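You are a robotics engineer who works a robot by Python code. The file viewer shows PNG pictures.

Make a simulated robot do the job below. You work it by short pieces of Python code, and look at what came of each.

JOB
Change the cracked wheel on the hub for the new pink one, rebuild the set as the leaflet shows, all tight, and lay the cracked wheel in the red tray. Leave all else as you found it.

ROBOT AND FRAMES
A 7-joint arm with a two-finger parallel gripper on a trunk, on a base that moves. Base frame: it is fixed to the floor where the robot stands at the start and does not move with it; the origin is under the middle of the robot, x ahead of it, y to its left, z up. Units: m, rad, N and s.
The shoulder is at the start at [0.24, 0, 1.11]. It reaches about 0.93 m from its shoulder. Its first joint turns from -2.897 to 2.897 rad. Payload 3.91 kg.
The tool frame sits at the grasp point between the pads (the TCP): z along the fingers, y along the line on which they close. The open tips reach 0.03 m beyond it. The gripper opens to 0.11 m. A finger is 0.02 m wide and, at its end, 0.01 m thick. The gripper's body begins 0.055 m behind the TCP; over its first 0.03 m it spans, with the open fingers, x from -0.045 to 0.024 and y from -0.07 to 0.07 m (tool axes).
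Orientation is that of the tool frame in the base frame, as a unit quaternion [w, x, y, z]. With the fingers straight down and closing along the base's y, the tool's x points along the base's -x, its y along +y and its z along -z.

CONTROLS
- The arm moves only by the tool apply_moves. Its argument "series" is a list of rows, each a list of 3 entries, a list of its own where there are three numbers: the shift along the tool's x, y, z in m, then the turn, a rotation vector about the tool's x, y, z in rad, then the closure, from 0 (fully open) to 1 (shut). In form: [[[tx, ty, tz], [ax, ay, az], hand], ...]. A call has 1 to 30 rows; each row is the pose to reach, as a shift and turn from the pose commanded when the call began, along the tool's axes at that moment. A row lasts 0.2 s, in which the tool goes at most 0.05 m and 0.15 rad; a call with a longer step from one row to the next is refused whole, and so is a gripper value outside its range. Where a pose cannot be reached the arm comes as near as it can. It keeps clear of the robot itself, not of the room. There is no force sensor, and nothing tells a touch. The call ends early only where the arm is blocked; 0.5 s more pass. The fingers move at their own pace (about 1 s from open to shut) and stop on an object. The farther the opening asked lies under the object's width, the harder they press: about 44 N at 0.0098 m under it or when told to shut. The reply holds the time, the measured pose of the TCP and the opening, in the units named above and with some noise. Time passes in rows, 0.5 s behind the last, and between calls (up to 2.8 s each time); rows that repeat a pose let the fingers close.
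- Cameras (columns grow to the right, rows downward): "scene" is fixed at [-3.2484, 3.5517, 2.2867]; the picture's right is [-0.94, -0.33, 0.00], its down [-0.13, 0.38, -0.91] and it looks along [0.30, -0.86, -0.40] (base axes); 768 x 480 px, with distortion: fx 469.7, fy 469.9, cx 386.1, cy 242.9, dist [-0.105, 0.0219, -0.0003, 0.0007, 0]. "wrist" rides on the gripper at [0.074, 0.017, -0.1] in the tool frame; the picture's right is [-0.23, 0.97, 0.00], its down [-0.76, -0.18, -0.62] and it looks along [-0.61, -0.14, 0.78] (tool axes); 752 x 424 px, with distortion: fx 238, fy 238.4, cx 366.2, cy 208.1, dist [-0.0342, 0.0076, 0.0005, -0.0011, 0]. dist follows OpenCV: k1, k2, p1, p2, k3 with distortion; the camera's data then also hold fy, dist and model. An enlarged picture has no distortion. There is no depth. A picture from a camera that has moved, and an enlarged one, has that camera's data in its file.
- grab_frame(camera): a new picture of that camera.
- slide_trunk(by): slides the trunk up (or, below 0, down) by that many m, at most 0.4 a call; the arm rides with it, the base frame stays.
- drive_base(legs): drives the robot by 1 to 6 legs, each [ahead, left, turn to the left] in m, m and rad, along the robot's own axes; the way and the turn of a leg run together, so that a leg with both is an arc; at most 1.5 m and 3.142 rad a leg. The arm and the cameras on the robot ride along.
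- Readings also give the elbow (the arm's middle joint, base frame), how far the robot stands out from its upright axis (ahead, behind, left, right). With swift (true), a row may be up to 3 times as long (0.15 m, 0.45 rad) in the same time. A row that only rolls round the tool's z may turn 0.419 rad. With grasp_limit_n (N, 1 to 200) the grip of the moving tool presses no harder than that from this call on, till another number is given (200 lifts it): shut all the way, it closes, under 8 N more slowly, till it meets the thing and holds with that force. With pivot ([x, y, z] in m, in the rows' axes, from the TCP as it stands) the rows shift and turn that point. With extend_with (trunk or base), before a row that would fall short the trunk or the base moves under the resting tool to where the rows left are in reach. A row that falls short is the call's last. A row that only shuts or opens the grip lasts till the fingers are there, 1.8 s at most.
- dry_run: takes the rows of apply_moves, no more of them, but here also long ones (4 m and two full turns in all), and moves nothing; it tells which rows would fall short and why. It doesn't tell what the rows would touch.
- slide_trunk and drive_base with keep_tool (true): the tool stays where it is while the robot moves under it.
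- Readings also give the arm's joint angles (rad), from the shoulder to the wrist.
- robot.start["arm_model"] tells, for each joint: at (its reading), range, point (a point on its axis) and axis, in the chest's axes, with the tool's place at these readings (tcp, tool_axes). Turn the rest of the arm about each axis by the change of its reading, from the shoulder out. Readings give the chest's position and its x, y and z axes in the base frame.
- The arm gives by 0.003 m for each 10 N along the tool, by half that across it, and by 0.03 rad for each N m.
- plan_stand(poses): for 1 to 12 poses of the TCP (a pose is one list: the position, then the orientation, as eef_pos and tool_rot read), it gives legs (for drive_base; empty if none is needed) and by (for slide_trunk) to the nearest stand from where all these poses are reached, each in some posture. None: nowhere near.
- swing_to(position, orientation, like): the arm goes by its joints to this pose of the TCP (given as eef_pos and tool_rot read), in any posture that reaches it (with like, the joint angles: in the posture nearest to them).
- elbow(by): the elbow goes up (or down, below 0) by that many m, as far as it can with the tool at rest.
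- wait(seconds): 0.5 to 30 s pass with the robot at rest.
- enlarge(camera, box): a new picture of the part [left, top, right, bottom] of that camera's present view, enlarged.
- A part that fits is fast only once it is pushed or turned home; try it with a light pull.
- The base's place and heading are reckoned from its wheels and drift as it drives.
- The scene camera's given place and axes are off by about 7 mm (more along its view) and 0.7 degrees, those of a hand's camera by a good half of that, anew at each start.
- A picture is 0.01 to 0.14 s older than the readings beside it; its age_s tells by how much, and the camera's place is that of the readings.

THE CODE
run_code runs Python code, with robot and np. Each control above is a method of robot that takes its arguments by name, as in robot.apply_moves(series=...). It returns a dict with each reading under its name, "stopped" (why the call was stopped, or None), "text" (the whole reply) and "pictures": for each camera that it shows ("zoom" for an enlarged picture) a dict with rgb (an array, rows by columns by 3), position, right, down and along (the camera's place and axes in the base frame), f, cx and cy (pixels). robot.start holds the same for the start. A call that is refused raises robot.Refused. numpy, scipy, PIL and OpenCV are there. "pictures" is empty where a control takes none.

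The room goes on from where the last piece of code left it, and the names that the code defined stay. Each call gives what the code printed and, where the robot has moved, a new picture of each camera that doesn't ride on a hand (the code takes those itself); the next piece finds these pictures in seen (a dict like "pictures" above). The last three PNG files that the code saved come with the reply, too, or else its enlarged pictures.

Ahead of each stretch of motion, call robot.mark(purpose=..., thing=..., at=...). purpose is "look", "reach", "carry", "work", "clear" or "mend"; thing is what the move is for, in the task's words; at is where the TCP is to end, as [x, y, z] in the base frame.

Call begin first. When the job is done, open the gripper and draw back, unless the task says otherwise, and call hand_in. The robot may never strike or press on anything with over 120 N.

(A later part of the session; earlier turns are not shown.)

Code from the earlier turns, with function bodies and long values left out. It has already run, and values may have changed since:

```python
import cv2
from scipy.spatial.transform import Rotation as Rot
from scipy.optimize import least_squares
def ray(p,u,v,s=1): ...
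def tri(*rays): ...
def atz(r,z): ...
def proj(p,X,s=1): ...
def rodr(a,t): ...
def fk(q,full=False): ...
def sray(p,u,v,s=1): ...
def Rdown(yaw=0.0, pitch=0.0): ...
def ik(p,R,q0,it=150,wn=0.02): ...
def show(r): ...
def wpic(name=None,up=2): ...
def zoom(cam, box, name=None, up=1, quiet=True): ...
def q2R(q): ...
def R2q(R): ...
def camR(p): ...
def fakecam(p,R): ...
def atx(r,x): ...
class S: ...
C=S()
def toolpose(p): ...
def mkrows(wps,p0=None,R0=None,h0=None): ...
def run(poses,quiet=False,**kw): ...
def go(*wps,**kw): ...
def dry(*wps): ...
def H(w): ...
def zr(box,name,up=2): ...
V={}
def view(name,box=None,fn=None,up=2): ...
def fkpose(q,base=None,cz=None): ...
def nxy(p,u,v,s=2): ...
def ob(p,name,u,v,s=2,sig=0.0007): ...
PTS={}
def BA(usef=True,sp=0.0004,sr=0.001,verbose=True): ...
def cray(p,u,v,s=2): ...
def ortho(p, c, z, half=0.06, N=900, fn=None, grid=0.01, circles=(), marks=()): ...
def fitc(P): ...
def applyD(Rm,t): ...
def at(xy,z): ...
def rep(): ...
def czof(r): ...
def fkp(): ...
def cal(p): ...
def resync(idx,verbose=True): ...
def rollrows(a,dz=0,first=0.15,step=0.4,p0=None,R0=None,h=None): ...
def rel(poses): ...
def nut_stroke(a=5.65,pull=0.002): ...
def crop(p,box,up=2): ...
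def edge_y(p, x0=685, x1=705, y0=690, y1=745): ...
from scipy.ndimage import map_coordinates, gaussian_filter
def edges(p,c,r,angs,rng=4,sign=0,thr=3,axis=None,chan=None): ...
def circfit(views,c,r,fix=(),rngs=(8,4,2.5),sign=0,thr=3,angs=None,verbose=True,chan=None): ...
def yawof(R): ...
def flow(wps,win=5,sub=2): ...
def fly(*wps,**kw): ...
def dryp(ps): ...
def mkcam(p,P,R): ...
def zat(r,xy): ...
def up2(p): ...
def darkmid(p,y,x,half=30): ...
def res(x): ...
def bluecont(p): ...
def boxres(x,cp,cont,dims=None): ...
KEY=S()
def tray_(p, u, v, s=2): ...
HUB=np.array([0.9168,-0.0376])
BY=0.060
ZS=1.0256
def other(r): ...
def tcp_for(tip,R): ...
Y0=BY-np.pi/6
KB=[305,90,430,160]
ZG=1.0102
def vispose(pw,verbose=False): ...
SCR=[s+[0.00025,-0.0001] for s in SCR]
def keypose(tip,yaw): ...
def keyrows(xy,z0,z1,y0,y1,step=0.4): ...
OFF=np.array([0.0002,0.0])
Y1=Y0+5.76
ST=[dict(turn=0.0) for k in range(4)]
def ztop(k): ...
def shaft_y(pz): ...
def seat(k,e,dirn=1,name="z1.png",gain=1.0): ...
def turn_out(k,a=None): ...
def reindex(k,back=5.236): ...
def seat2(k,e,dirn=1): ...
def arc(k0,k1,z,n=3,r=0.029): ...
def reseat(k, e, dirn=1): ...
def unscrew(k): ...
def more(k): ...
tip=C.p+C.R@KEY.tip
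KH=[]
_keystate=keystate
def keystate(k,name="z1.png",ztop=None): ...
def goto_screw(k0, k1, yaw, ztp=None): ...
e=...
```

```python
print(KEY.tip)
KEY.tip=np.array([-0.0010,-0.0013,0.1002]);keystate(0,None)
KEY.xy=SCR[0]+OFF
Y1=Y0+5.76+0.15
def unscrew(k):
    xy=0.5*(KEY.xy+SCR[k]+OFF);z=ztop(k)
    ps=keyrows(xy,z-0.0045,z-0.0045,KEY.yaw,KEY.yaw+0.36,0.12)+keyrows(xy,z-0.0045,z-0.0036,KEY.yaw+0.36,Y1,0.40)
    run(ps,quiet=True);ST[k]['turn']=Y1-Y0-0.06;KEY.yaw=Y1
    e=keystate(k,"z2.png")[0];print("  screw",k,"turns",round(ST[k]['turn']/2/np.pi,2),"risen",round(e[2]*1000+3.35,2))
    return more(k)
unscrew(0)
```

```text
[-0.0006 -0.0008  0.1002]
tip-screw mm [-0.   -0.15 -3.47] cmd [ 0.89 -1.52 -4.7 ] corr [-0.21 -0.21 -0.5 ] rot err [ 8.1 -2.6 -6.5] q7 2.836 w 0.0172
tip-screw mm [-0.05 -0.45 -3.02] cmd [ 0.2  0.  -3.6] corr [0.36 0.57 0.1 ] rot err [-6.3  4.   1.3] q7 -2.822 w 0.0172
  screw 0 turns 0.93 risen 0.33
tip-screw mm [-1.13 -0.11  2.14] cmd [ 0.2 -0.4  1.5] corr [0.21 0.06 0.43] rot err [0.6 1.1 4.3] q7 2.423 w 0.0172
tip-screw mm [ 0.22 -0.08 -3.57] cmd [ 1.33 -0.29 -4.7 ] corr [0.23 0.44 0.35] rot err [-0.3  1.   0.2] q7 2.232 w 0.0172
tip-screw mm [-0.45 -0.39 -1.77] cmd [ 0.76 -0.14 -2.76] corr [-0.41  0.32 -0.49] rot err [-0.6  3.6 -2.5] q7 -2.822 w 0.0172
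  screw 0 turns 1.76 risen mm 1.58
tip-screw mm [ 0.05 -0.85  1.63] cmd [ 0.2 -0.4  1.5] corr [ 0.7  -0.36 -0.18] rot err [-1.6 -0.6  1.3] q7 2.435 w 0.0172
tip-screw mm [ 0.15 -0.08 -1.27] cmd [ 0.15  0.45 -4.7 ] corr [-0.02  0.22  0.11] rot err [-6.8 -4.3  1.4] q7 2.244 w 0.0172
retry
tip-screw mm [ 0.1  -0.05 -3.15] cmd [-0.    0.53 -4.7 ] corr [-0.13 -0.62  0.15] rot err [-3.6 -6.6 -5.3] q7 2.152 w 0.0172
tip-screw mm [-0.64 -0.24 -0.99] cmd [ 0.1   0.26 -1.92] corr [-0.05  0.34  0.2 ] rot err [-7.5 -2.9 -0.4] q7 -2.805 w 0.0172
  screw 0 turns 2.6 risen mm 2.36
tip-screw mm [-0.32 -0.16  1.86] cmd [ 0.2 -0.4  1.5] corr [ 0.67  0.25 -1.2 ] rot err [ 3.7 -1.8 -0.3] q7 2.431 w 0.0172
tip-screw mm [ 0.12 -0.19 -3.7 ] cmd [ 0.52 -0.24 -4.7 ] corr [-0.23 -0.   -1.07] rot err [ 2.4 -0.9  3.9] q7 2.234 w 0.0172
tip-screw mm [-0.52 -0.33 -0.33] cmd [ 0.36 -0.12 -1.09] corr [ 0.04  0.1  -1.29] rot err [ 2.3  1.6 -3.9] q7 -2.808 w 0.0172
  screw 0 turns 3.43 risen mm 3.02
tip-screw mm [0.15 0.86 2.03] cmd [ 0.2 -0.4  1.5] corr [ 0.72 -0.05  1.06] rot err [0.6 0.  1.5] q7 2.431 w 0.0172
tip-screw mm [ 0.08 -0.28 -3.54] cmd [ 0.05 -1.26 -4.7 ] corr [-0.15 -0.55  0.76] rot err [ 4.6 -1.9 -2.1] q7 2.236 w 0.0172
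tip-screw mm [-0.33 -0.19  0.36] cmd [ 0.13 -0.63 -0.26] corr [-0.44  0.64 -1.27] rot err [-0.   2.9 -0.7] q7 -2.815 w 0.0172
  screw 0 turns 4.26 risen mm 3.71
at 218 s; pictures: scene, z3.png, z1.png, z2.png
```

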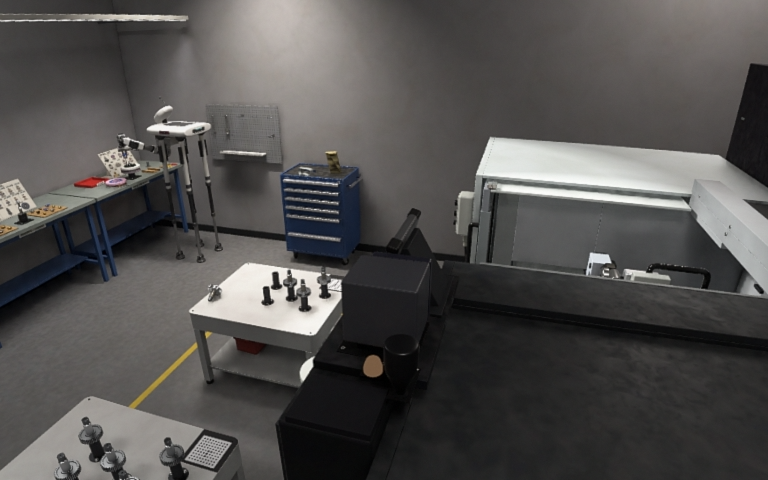

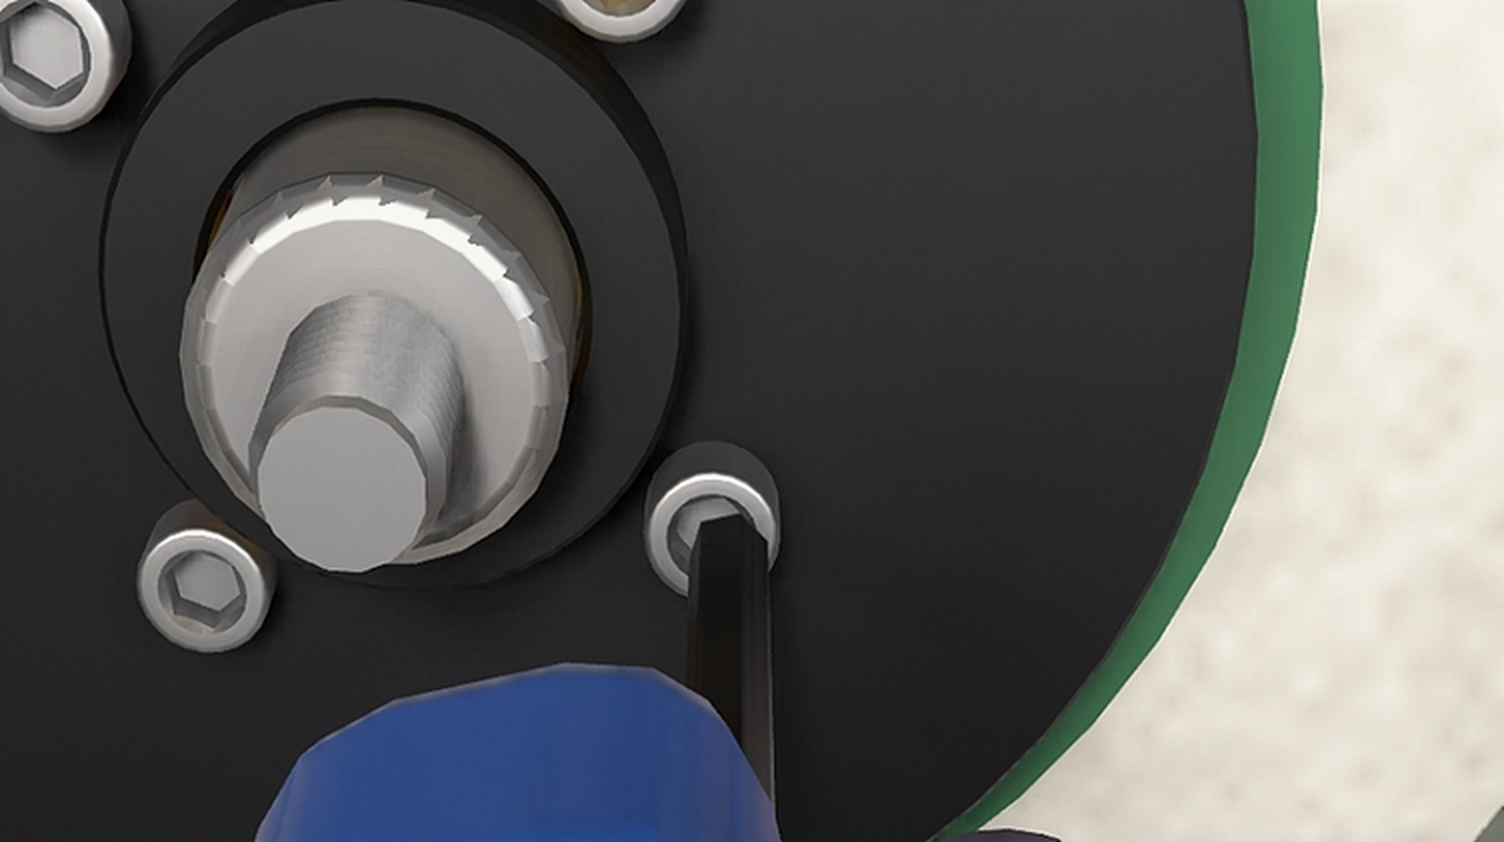

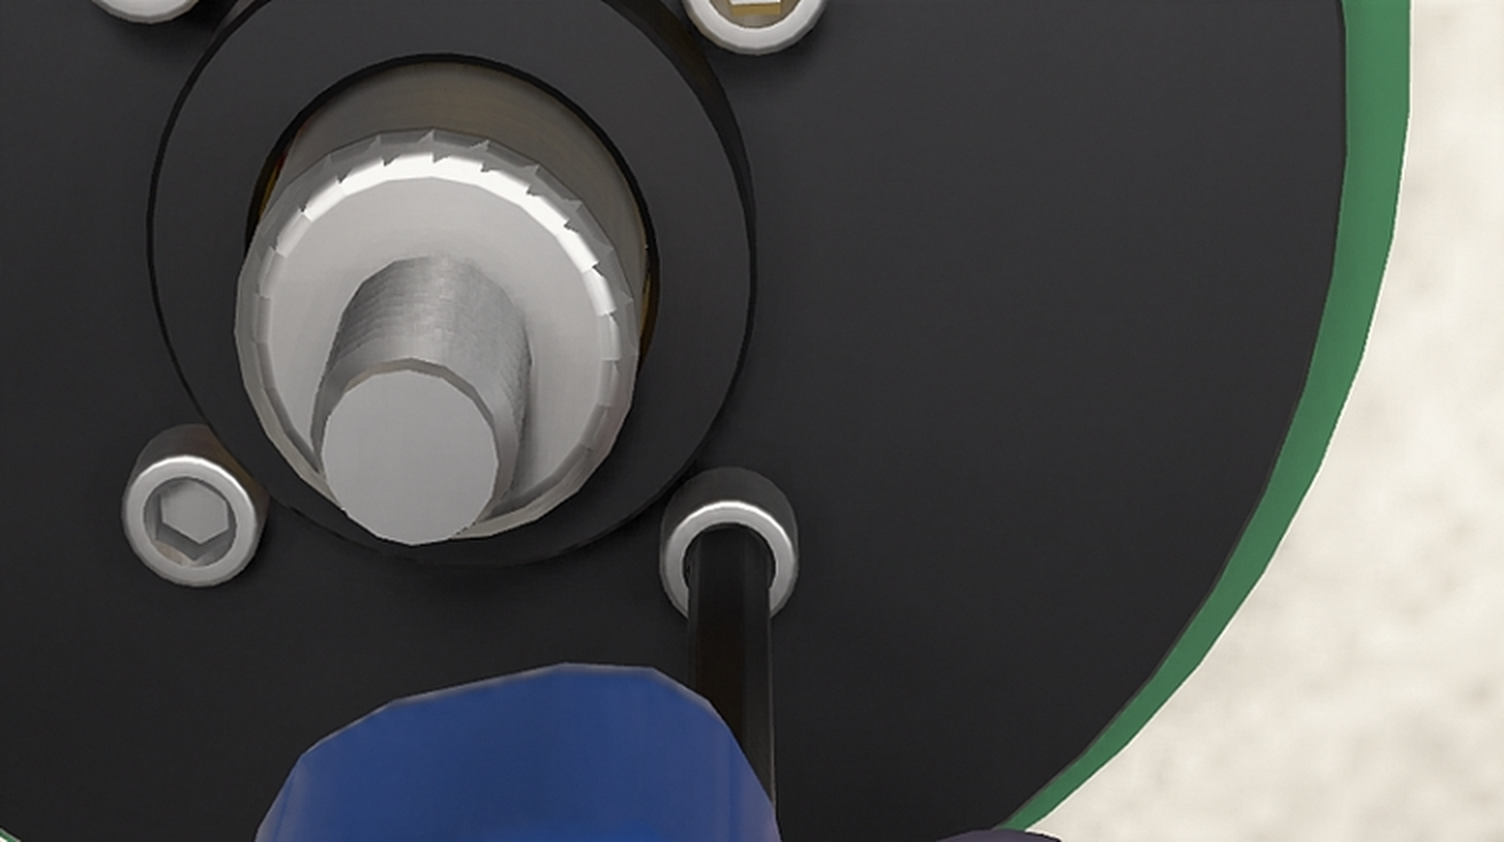

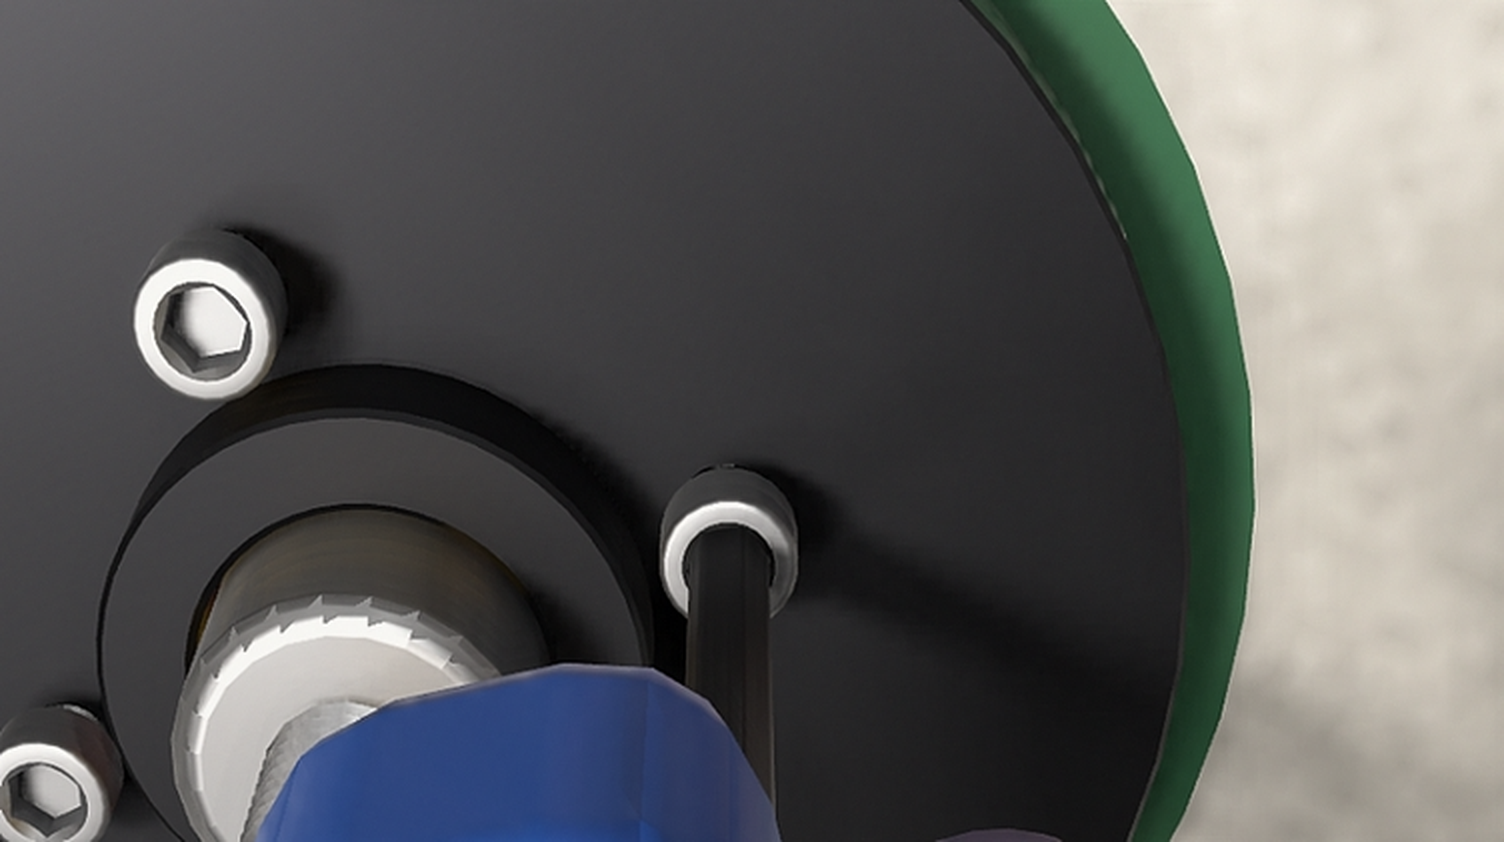

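```python
def handmask(p):
    im=p['rgb'].astype(int);m=((im[...,2]-im[...,1]>6)).astype(np.uint8)
    return cv2.dilate(cv2.morphologyEx(m,cv2.MORPH_OPEN,np.ones((5,5))),np.ones((15,15)))>0
def hp(p):
    g=np.log(p['rgb'].astype(float).mean(2)+20);return gaussian_filter(g,0.9)-gaussian_filter(g,5)
def relpose(pa,PRa,pb,PRb,r0=0.0635,r1=0.097,z=ZG):
    ca=mkcam(pa,*PRa)
    rr,aa=np.meshgrid(np.arange(r0,r1,0.0004),np.arange(0,2*np.pi,0.006));X=np.stack([HUB[0]+rr*np.cos(aa),HUB[1]+rr*np.sin(aa),z+0*rr],-1).reshape(-1,3)
    ua=proj(ca,X);ub=proj(mkcam(pb,*PRb),X);ok=np.ones(len(X),bool)
    for u,p in ((ua,pa),(ub,pb)):
        ok&=(u[:,0]>10)&(u[:,0]<741)&(u[:,1]>10)&(u[:,1]<410);ui=np.clip(u.astype(int),0,[751,420]);ok&=~handmask(p)[ui[:,1],ui[:,0]]
    X=X[ok];ga=map_coordinates(hp(pa),ua[ok].T[::-1],order=1);gb=hp(pb)
    def pose(x): return PRb[0]+x[:3],Rot.from_rotvec(x[3:]).as_matrix()@PRb[1]
    f=lambda x:map_coordinates(gb,proj(mkcam(pb,*pose(x)),X).T[::-1],order=1)-ga
    s=least_squares(f,np.zeros(6),x_scale=1e-3,diff_step=None,loss='soft_l1',f_scale=0.01)
    return pose(s.x),s.x,np.std(s.fun)
ends=[h for h in KH if h[2]['q'][6]<-2]
print([round(h[1]/2/np.pi,2) for h in ends])
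ref=ends[2];z0=None
for h in ends:
    (P,R),x,sd=relpose(ref[2],ref[4][2:],h[2],h[4][2:]);print(round(h[1]/2/np.pi,2),((P+R@KEY.tip-at(SCR[0],ZS))*1000).round(2),(x*1000).round(2),round(sd,4))
```

```text
[0.93, 1.76, 2.6, 3.43, 4.26]
0.93 [-0.18  0.07 -2.74] [-0.86 -0.08  0.29  2.38 -4.95 10.24] 0.011
1.76 [-0.34  0.02 -1.93] [-0.04  0.53 -0.17 -3.33  0.77  7.32] 0.0106
2.6 [-0.42 -0.01 -1.  ] [0. 0. 0. 0. 0. 0.] 0.0
3.43 [-0.51 -0.05 -0.35] [-0.18  0.5  -0.03 -3.33 -0.47  6.63] 0.0103
4.26 [-0.25 -0.23  0.3 ] [-0.05  0.3  -0.06 -3.41 -1.38 -5.26] 0.0102
at 218 s; pictures: none, as the robot has not moved
```

```python
for k,z in ((1,ZS+0.004),(2,ZS+0.004),(3,ZS)):
    cams=[mkcam(h[3],*h[4][2:]) for h in KH]
    cams=[c for c in cams if (lambda u:30<u[0]<720 and 30<u[1]<390 and not(120<u[0]<400 and u[1]>300))(proj(c,at(SCR[k],z))[0])]
    out=[]
    for c in cams:
        try:
            x=circfit([c],at(SCR[k],z),0.0033,fix='z',rngs=(7,4,2),sign=1,verbose=False);out.append(np.r_[(x[:2]-SCR[k])*1000,x[3]*1000,np.degrees(np.arctan2(*(c['position']-at(SCR[k],z))[[1,0]]))])
        except Exception as ex: pass
    print(k,np.array(out).round(2))
```

```text
1 [[  0.    -0.34   3.27 111.36]
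 [ -0.14  -0.38   3.26 127.36]
 [ -0.14  -0.38   3.26 127.36]
 [  0.13  -0.18   3.27  87.91]
 [ -0.18  -0.45   3.26  88.05]
 [ -0.23  -0.5    3.27  89.37]
 [ -0.15  -0.36   3.26  88.41]
 [ -0.35  -0.63   3.26  88.35]]
2 []
3 [[  0.06   0.17   3.26 150.24]
 [  0.19   0.42   3.27 158.61]
 [  0.08   0.18   3.26 150.02]
 [  0.28   0.45   3.27 158.15]
 [  0.16   0.41   3.27 162.96]
 [  0.02   0.12   3.26 150.32]
 [  0.2    0.44   3.26 159.29]
 [ -0.72   0.64   3.43 149.33]
 [  0.05   0.32   3.27 159.45]]
at 218 s; pictures: none, as the robot has not moved
```

```python
ST[0]['turn']=8*np.pi;KH0=list(KH);KH.clear()
robot.mark(purpose="work",thing="flange screw",at=[float(x) for x in at(SCR[3],1.123)])
e=goto_screw(0,3,Y0-0.04)
if np.abs(e[:2]).max()<0.002:
    e=seat2(3,e)
    if e[2]>-0.0025: e=reseat(3,e)
    if e[2]<-0.0025:
        Y1=Y0+5.76+0.1
        unscrew(3)
```

```text
tip-screw mm [-0.28  0.77  1.48] cmd [0.2 0.  1.5] corr [-0.12  0.04 -1.63] rot err [ 2.2 -1.8  1.7] q7 2.957 w 0.0172
tip-screw mm [-0.19 -0.31 -3.49] cmd [ 0.48 -0.77 -4.7 ] corr [-0.51  0.11 -0.34] rot err [ 3.6  0.3 -4.7] q7 2.768 w 0.0172
tip-screw mm [-0.35 -0.31 -2.72] cmd [ 0.34 -0.38 -3.6 ] corr [-0.07 -0.31 -0.29] rot err [ 1.6 -1.  -4.8] q7 -2.864 w 0.0172
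  screw 3 turns 0.92 risen 0.63
tip-screw mm [ 0.18 -0.73  2.12] cmd [ 0.2 -0.4  1.5] corr [ 0.37 -0.24  0.02] rot err [ 0.3 -0.2 -0.6] q7 2.384 w 0.0172
tip-screw mm [ 0.07  0.   -1.95] cmd [ 0.02  0.33 -4.7 ] corr [-0.32 -0.13 -0.81] rot err [-1.4 -6.7  5.5] q7 2.187 w 0.0172
retry
tip-screw mm [ 0.3   0.29 -3.5 ] cmd [-0.06  0.33 -4.7 ] corr [-0.15  0.44  0.62] rot err [-2.6 -7.7  0.4] q7 2.098 w 0.0172
tip-screw mm [-0.15 -0.03 -2.  ] cmd [ 0.07  0.16 -2.76] corr [ 0.52 -0.17  0.18] rot err [-0.5  0.4  3.7] q7 -2.868 w 0.0172
  screw 3 turns 1.76 risen mm 1.35
tip-screw mm [ 0.52 -0.14  2.18] cmd [ 0.2 -0.4  1.5] corr [ 0.22 -0.39  0.07] rot err [4.6 1.3 0.7] q7 2.381 w 0.0172
tip-screw mm [ 0.16 -0.11 -3.63] cmd [-0.32 -0.26 -4.7 ] corr [ 0.08  0.36 -0.34] rot err [ 3.  -4.1 -3.9] q7 2.189 w 0.0172
tip-screw mm [-0.36 -0.03 -1.12] cmd [-0.06 -0.13 -1.93] corr [ 0.44  0.17 -0.18] rot err [2.5 2.7 1.3] q7 -2.869 w 0.0172
  screw 3 turns 2.59 risen mm 2.23
tip-screw mm [-0.56  0.39  1.28] cmd [ 0.2 -0.4  1.5] corr [ 0.25 -0.02 -0.11] rot err [-0.3 -1.3  1.9] q7 2.384 w 0.0172
tip-screw mm [ 0.12 -0.03 -3.63] cmd [ 0.76 -0.79 -4.7 ] corr [ 0.38 -0.66  0.03] rot err [ 4.8 -3.  -1.7] q7 2.192 w 0.0172
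tip-screw mm [-0.26  0.14 -0.33] cmd [ 0.48 -0.39 -1.1 ] corr [ 0.35  0.74 -0.36] rot err [1.2 4.2 1.2] q7 -2.875 w 0.0172
  screw 3 turns 3.42 risen mm 3.02
tip-screw mm [0.39 0.05 1.68] cmd [ 0.2 -0.4  1.5] corr [-0.38  0.28  0.14] rot err [-0.  -0.6 -0.3] q7 2.382 w 0.0172
tip-screw mm [ 0.03  0.04 -3.59] cmd [-0.19 -0.45 -4.7 ] corr [ 0.04 -0.37  0.17] rot err [ 0.7 -2.9 -0.7] q7 2.189 w 0.0172
tip-screw mm [-0.27 -0.43  0.27] cmd [ 0.01 -0.23 -0.26] corr [ 0.6  -0.13 -0.93] rot err [-0.1  3.7  0.7] q7 -2.871 w 0.0172
  screw 3 turns 4.26 risen mm 3.62
at 261 s; pictures: scene, z3.png, z1.png, z2.png
```

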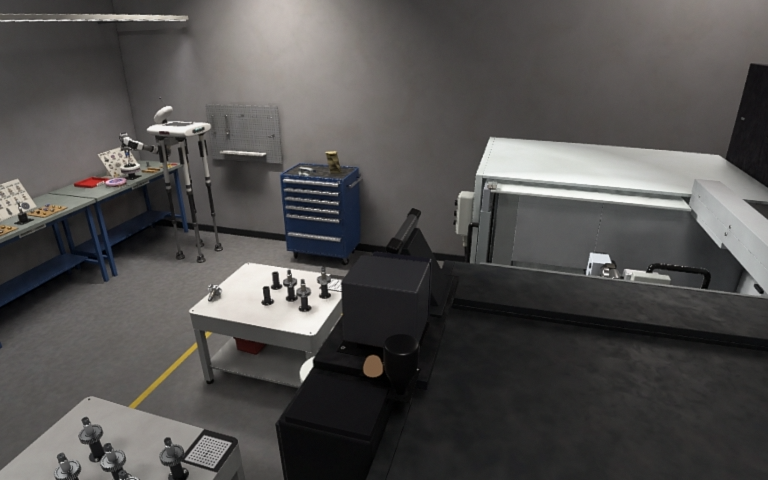

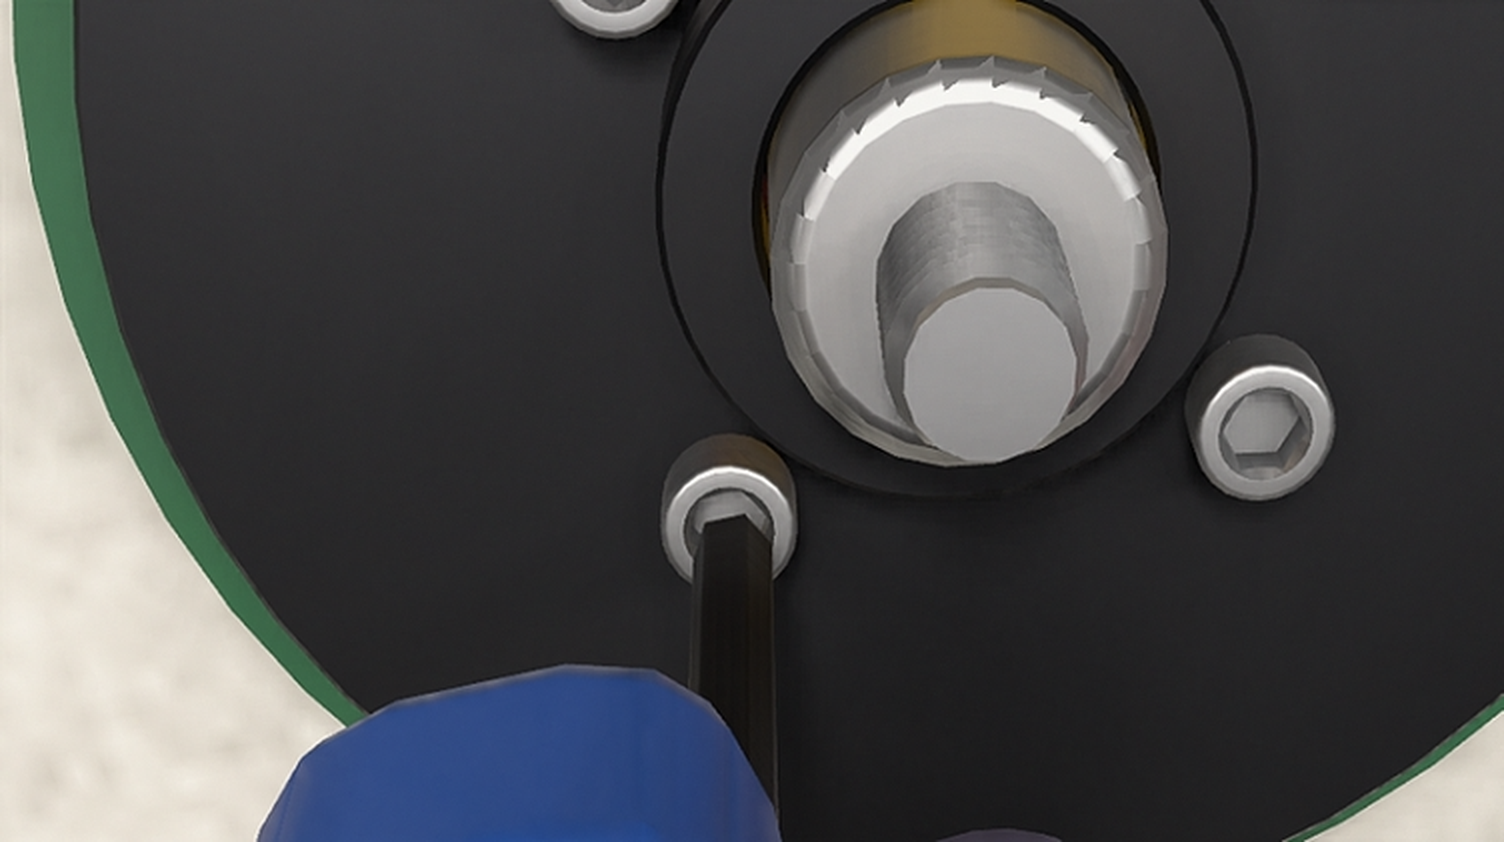

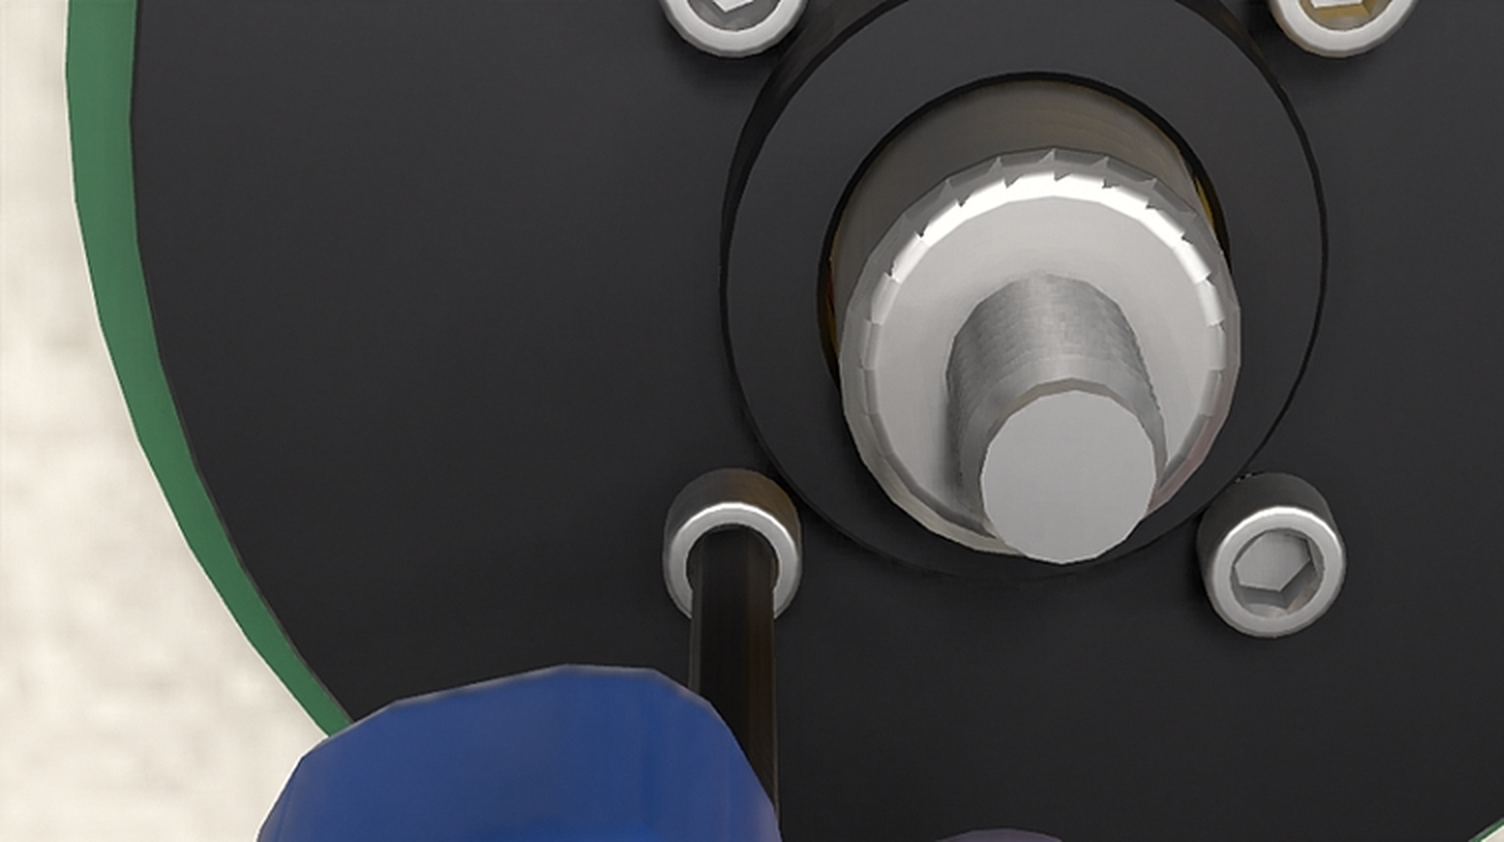

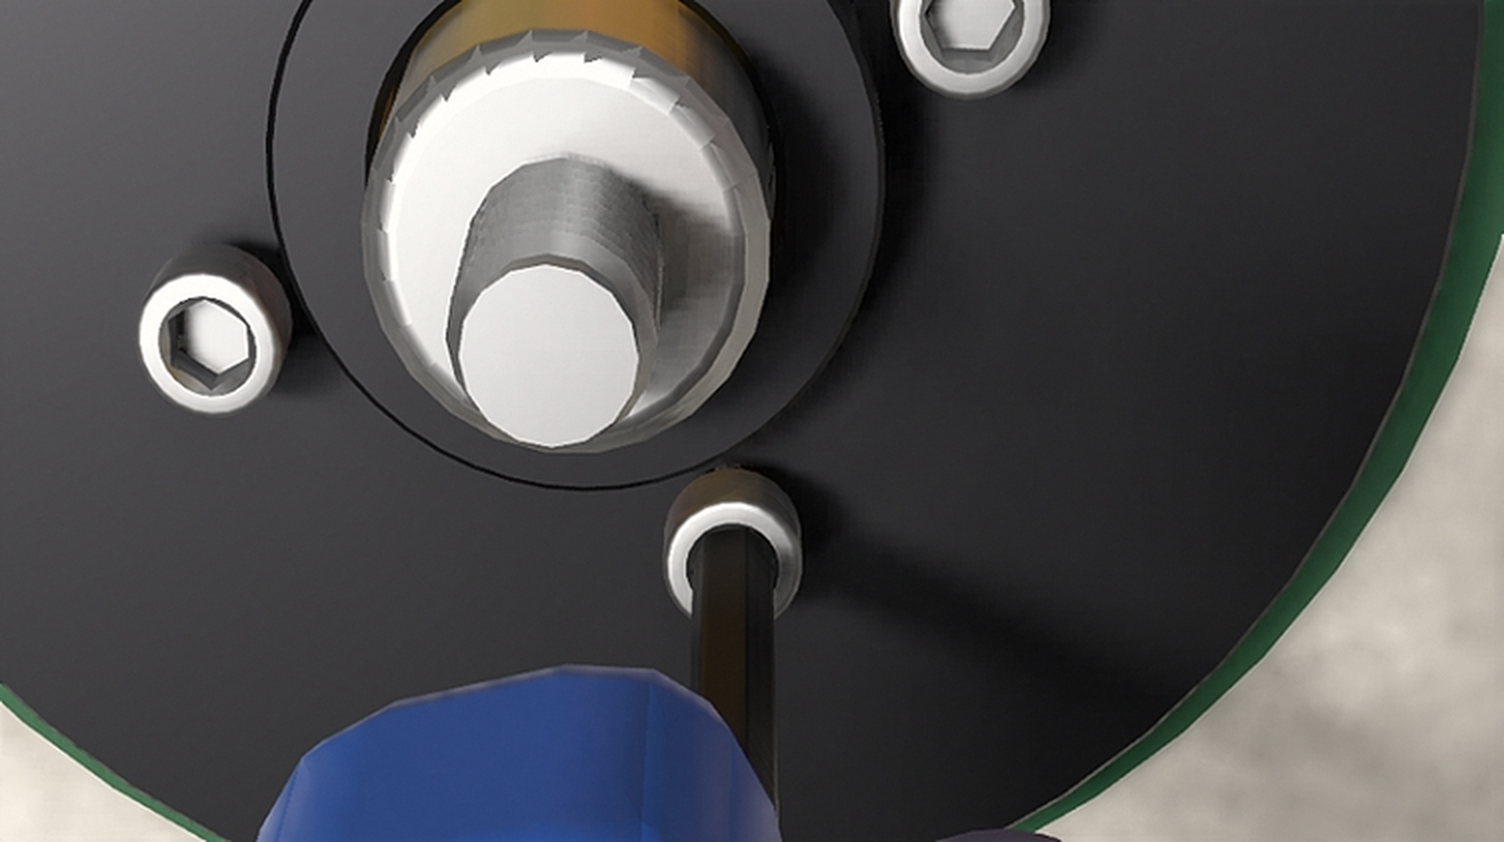

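```python
ST[3]['turn']=8*np.pi
YK=3*np.pi/2+0.06;RK=Rdown(YK);KT=PTS['kt'][:2]
tip=C.p+C.R@KEY.tip
wps=[(C.p+[0,0,0.012],None,None,0.006),(tcp_for(at(tip+[0.01,-0.012,0],1.055),C.R),None,None,0.025),(tcp_for((1.04,-0.27,1.055),RK),RK,None,0.045),(tcp_for(at(KT,0.975),RK),None,None,0.045),(tcp_for(at(KT,0.942),RK),None,None,0.015)]
dryp(flow(wps))
robot.mark(purpose="carry",thing="hex key",at=[1.1016,-0.4575,0.986])
fly(*wps);rep()
p=view("k5z",KB,"z1.png");P,R=cal(p)['tool']
x=circfit([p],PTS['kt'],0.00625,fix='z',rngs=(8,4,2));print("tip-hole",((P+R@KEY.tip)-x[:3])*1000)
```

```text
every row is in reach
rows 18
t 265.2 cmd [ 1.1023 -0.4562  1.0422] dp mm [-1.7 -0.7  0.1] dr [0.    0.    0.002] w 0.0172 q [-0.192, 1.836, 1.689, 1.246, 1.283, 1.546, -2.669] cz 1.155
FK [ 1.1017 -0.4562  1.0417] err mm [-0.66 -0.02 -0.51] rot mrad [ 0.1 -1.1  1.5] w 0.0172 q [-0.192  1.836  1.689  1.246  1.283  1.546 -2.669] [0.4396, -0.195, 1.155]
circle [ 1.1018 -0.458   0.9334  0.0065] n 97 inl 97 med 0.011
tip-hole [-0.5136  0.9791  8.046 ]
at 265 s; pictures: scene, z1.png
```

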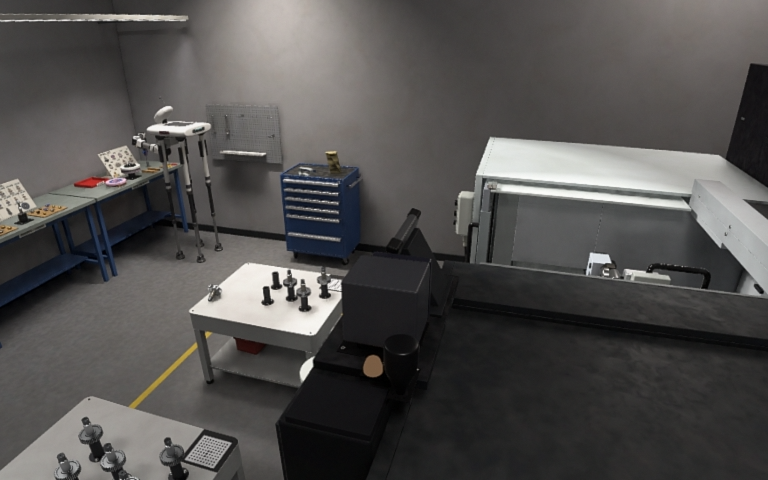

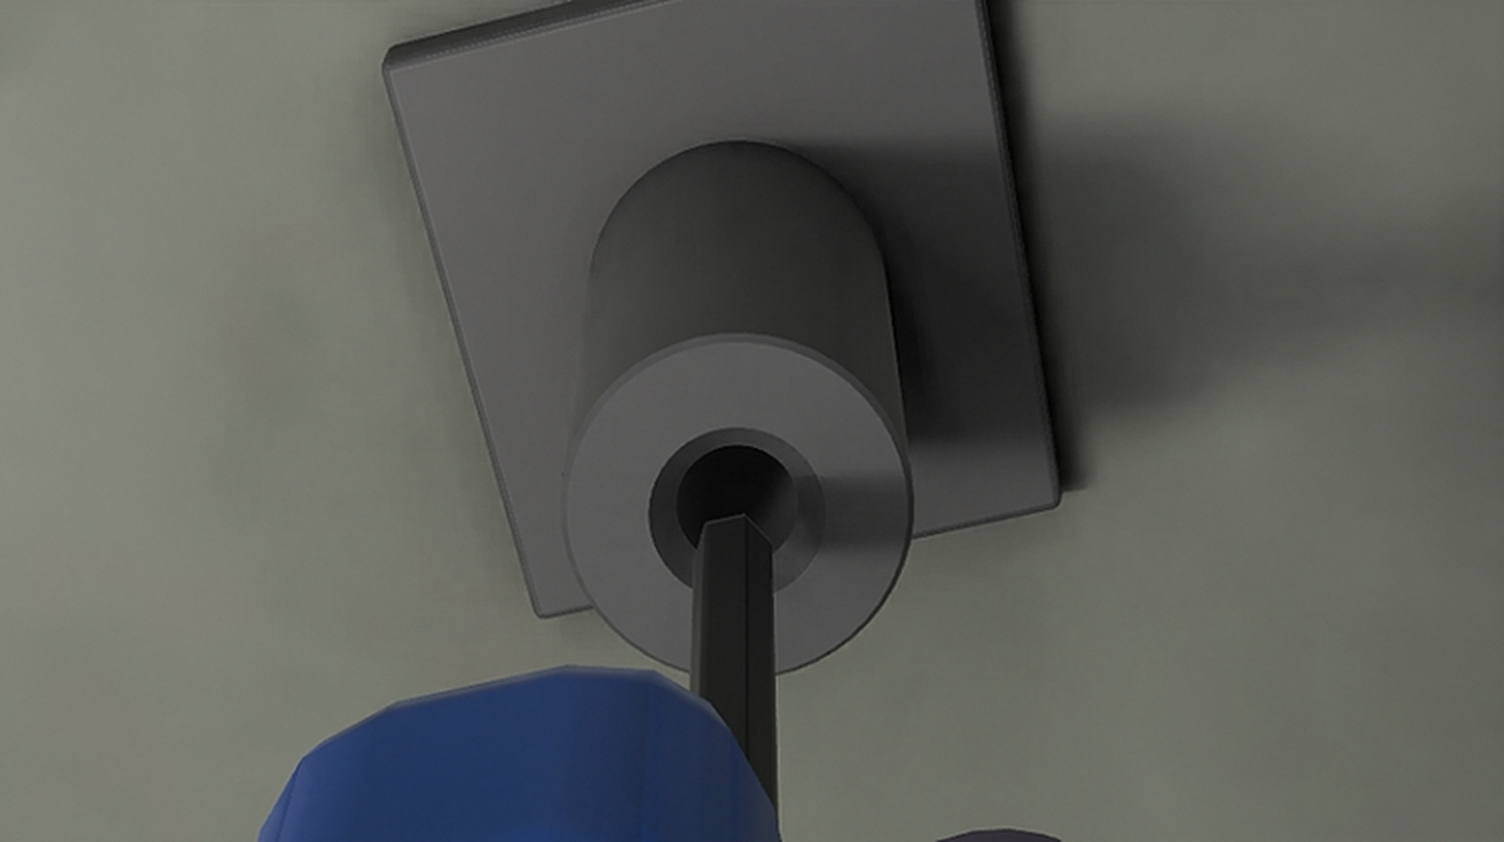

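```python
p1=C.p+[0.0003,-0.0007,0]
fly((at(p1,0.995),None,None,0.018),(at(p1,0.9858),None,None,0.006));rep();KEY.pick=(C.p.copy(),C.R.copy(),fkp())
robot.mark(purpose="clear",thing="hex key",at=[1.102,-0.457,1.06])
go((None,None,H(0.04),0.01));view("k6z",[280,90,470,260],"z1.png")
TH=[BY+np.pi/4+k*np.pi/2 for k in range(4)]
def rad(k): return np.array([np.cos(TH[k]),np.sin(TH[k])])
PSI={0:TH[0]+np.pi,3:TH[3]-np.pi,2:TH[2]-np.pi,1:TH[1]}
GP={k:SCR[k]+0.004*rad(k) for k in range(4)}
def to_screw(k,via):
    R=Rdown(PSI[k])
    return [(at(GP[k],1.112),R,H(0.019),0.045),(at(GP[k],1.064),None,None,0.02),(at(GP[k],1.052),None,None,0.007)]
robot.mark(purpose="reach",thing="flange screw",at=[float(x) for x in at(GP[0],1.052)])
fly((at(p1,1.06),None,None,0.03),((1.04,-0.28,1.112),Rdown(4.45),None,0.045),*to_screw(0,None));rep()
SB=[305,125,430,195]
view("g1",[260,60,470,260],"z2.png");view("g1z",SB,"z3.png");
```

```text
rows 7
t 267.0 cmd [ 1.1026 -0.4569  0.9858] dp mm [-0.   0.2 -0.9] dr [0.    0.    0.002] w 0.0172 q [-0.197, 1.759, 1.726, 1.272, 1.344, 1.48, -2.686] cz 1.1525
FK [ 1.1028 -0.4555  0.985 ] err mm [ 0.15  1.45 -0.81] rot mrad [-0.7  0.1  3.2] w 0.0172 q [-0.197  1.759  1.726  1.272  1.344  1.48  -2.686] [0.4397, -0.1962, 1.1525]
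t 267.8 cmd [ 1.1026 -0.4569  0.9858] dp mm [-0.   0.2 -1. ] dr [ 0.    -0.003  0.002] w 0.0402 q [-0.197, 1.759, 1.726, 1.272, 1.344, 1.48, -2.686] cz 1.1525
rows 20
t 272.5 cmd [ 0.9376 -0.0145  1.052 ] dp mm [-0.9  0.1  0.4] dr [ 0.002 -0.004 -0.003] w 0.0193 q [-1.452, 1.751, 1.412, 2.002, 1.342, 1.635, -1.419] cz 1.1553
FK [ 0.9377 -0.0144  1.0523] err mm [0.06 0.08 0.28] rot mrad [ 0.1 -2.7 -0.4] w 0.0193 q [-1.452  1.751  1.412  2.002  1.342  1.635 -1.419] [0.4396, -0.1957, 1.1553]
at 273 s; pictures: scene, z1.png, z2.png, z3.png
```

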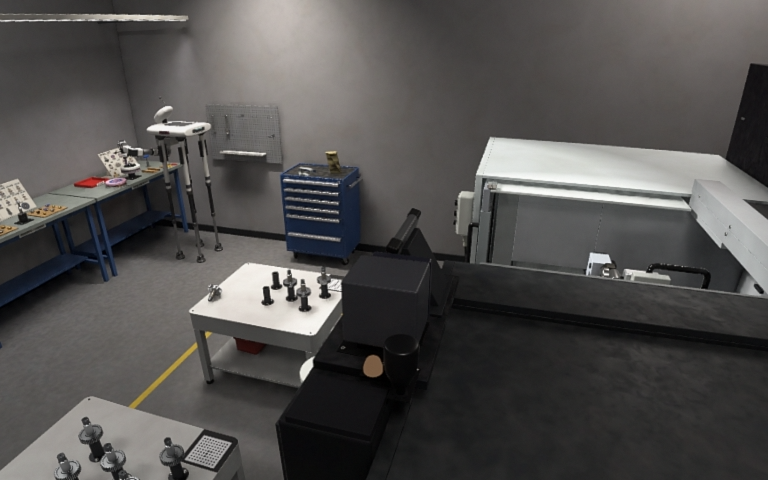

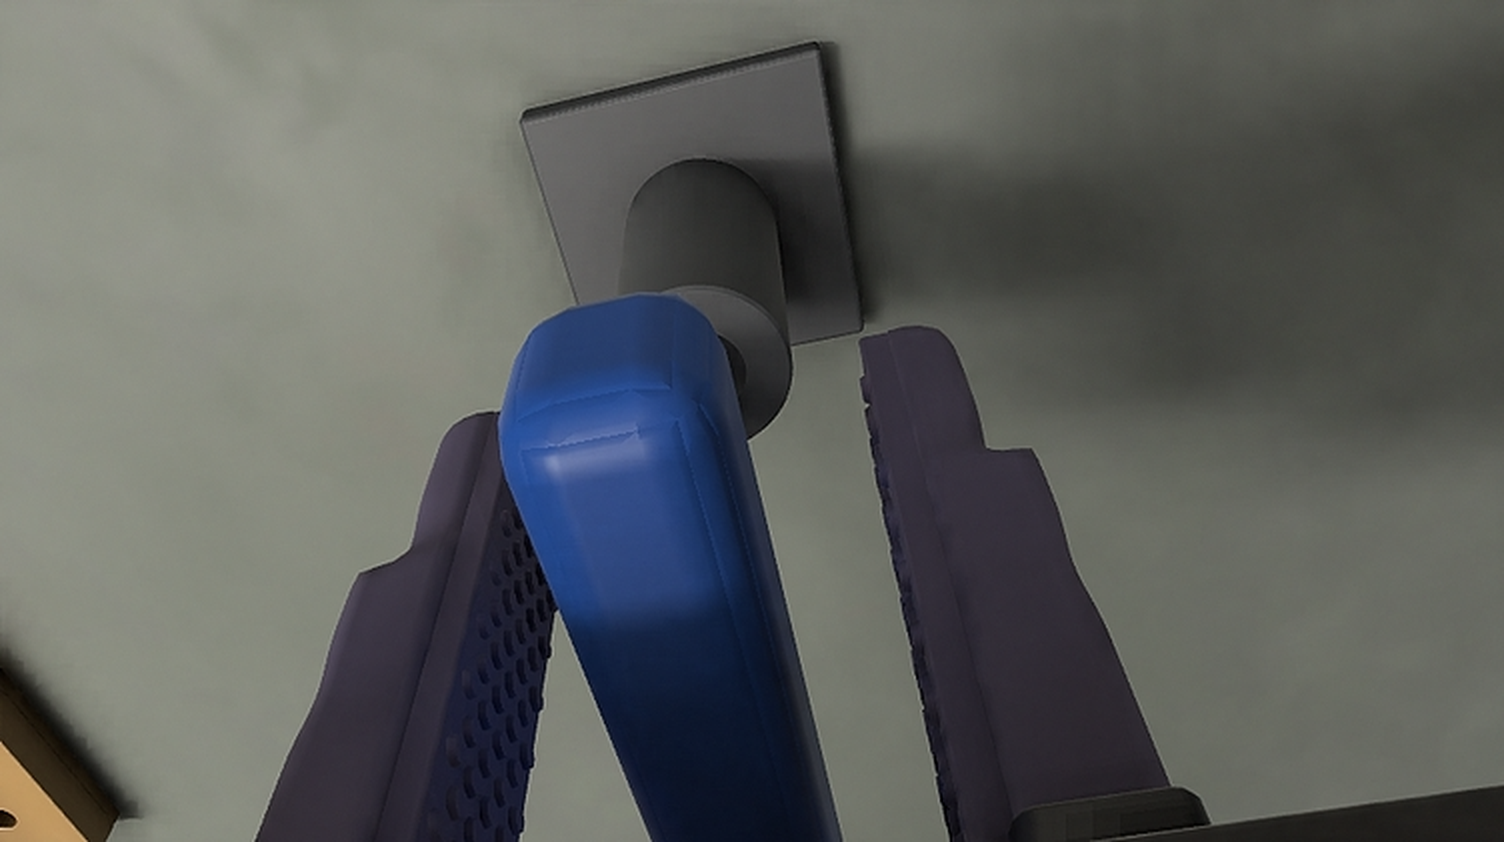

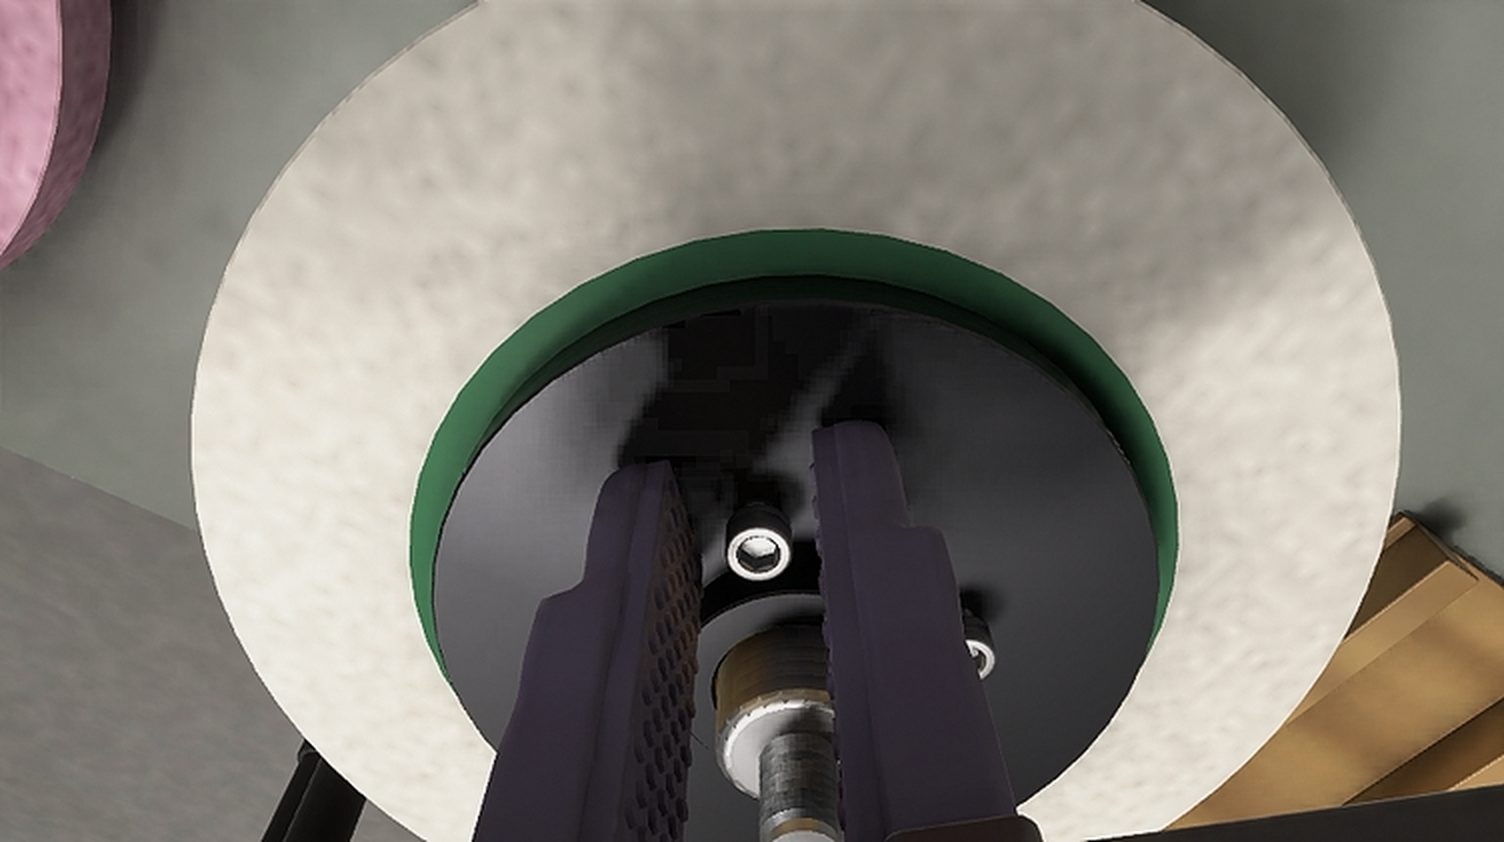

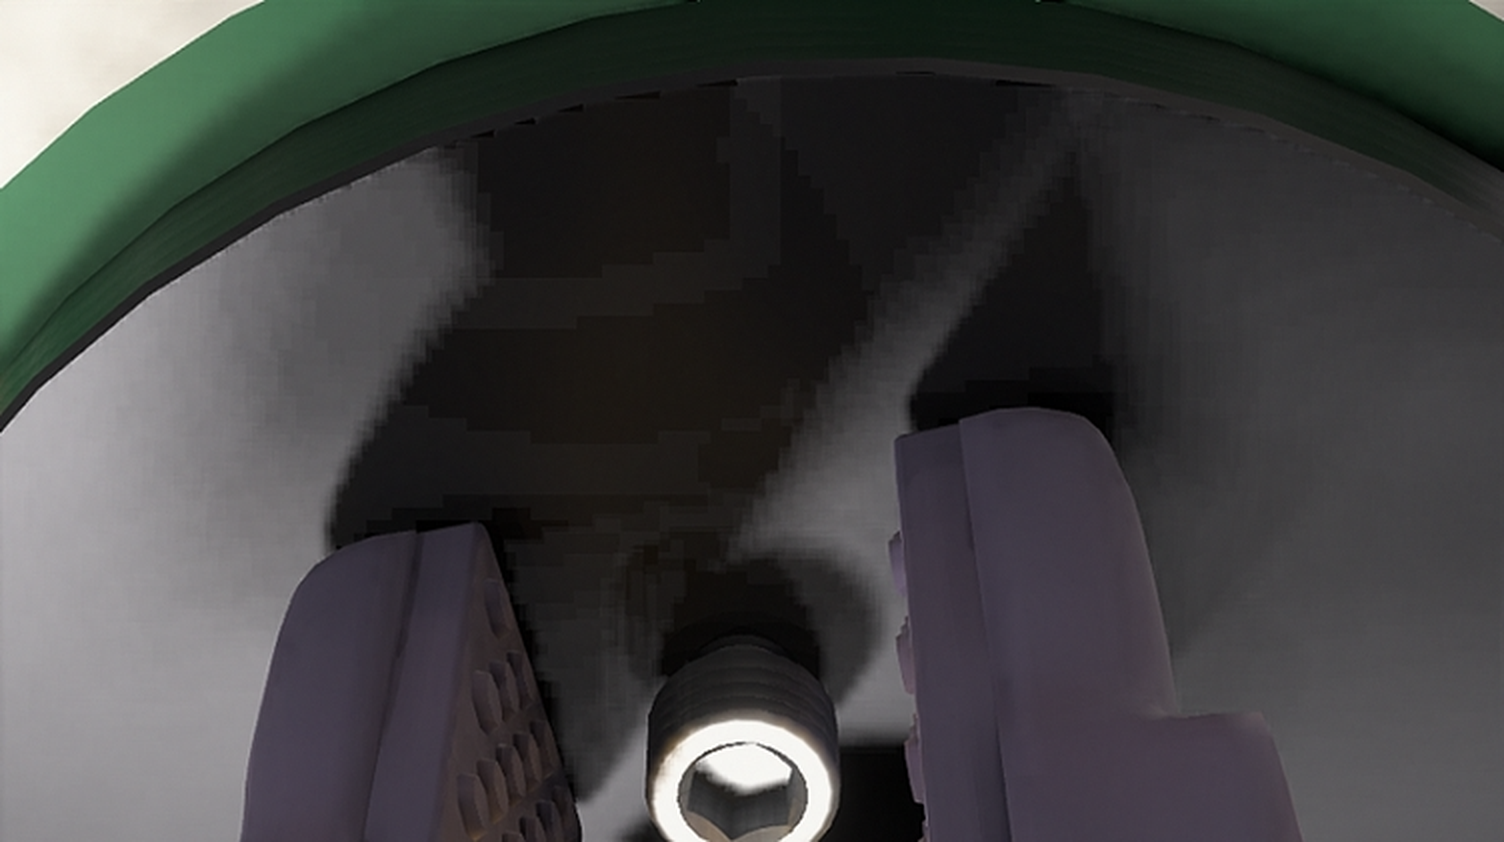

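```python
SB=[305,135,430,205]
go((None,None,1.0,0.01),grasp_limit_n=25);rep();view("g2z",SB,"z1.png")
robot.mark(purpose="carry",thing="flange screw",at=[0.902,-0.465,0.935])
go((C.p+[0,0,0.006],None,None,0.003));rep();view("g3z",SB,"z2.png");
```

```text
t 273.7 cmd [ 0.9376 -0.0145  1.052 ] dp mm [-0.1  0.9  1. ] dr [ 0.001 -0.002 -0.003] w 0.0089 q [-1.452, 1.751, 1.414, 1.998, 1.342, 1.637, -1.417] cz 1.1553
FK [ 0.9378 -0.0129  1.0519] err mm [ 0.2   1.59 -0.13] rot mrad [0.7 0.3 1.9] w 0.0089 q [-1.452  1.751  1.414  1.998  1.342  1.637 -1.417] [0.4396, -0.1957, 1.1553]
t 274.6 cmd [ 0.9376 -0.0145  1.058 ] dp mm [-0.8 -0.9  1.7] dr [ 0.001 -0.002 -0.003] w 0.0088 q [-1.452, 1.759, 1.401, 1.997, 1.33, 1.644, -1.417] cz 1.1554
FK [ 0.9373 -0.0142  1.0586] err mm [-0.35  0.27  0.63] rot mrad [ 0.7 -1.1 -0.4] w 0.0088 q [-1.452  1.759  1.401  1.997  1.33   1.644 -1.417] [0.4397, -0.1957, 1.1554]
at 275 s; pictures: scene, z1.png, z2.png
```

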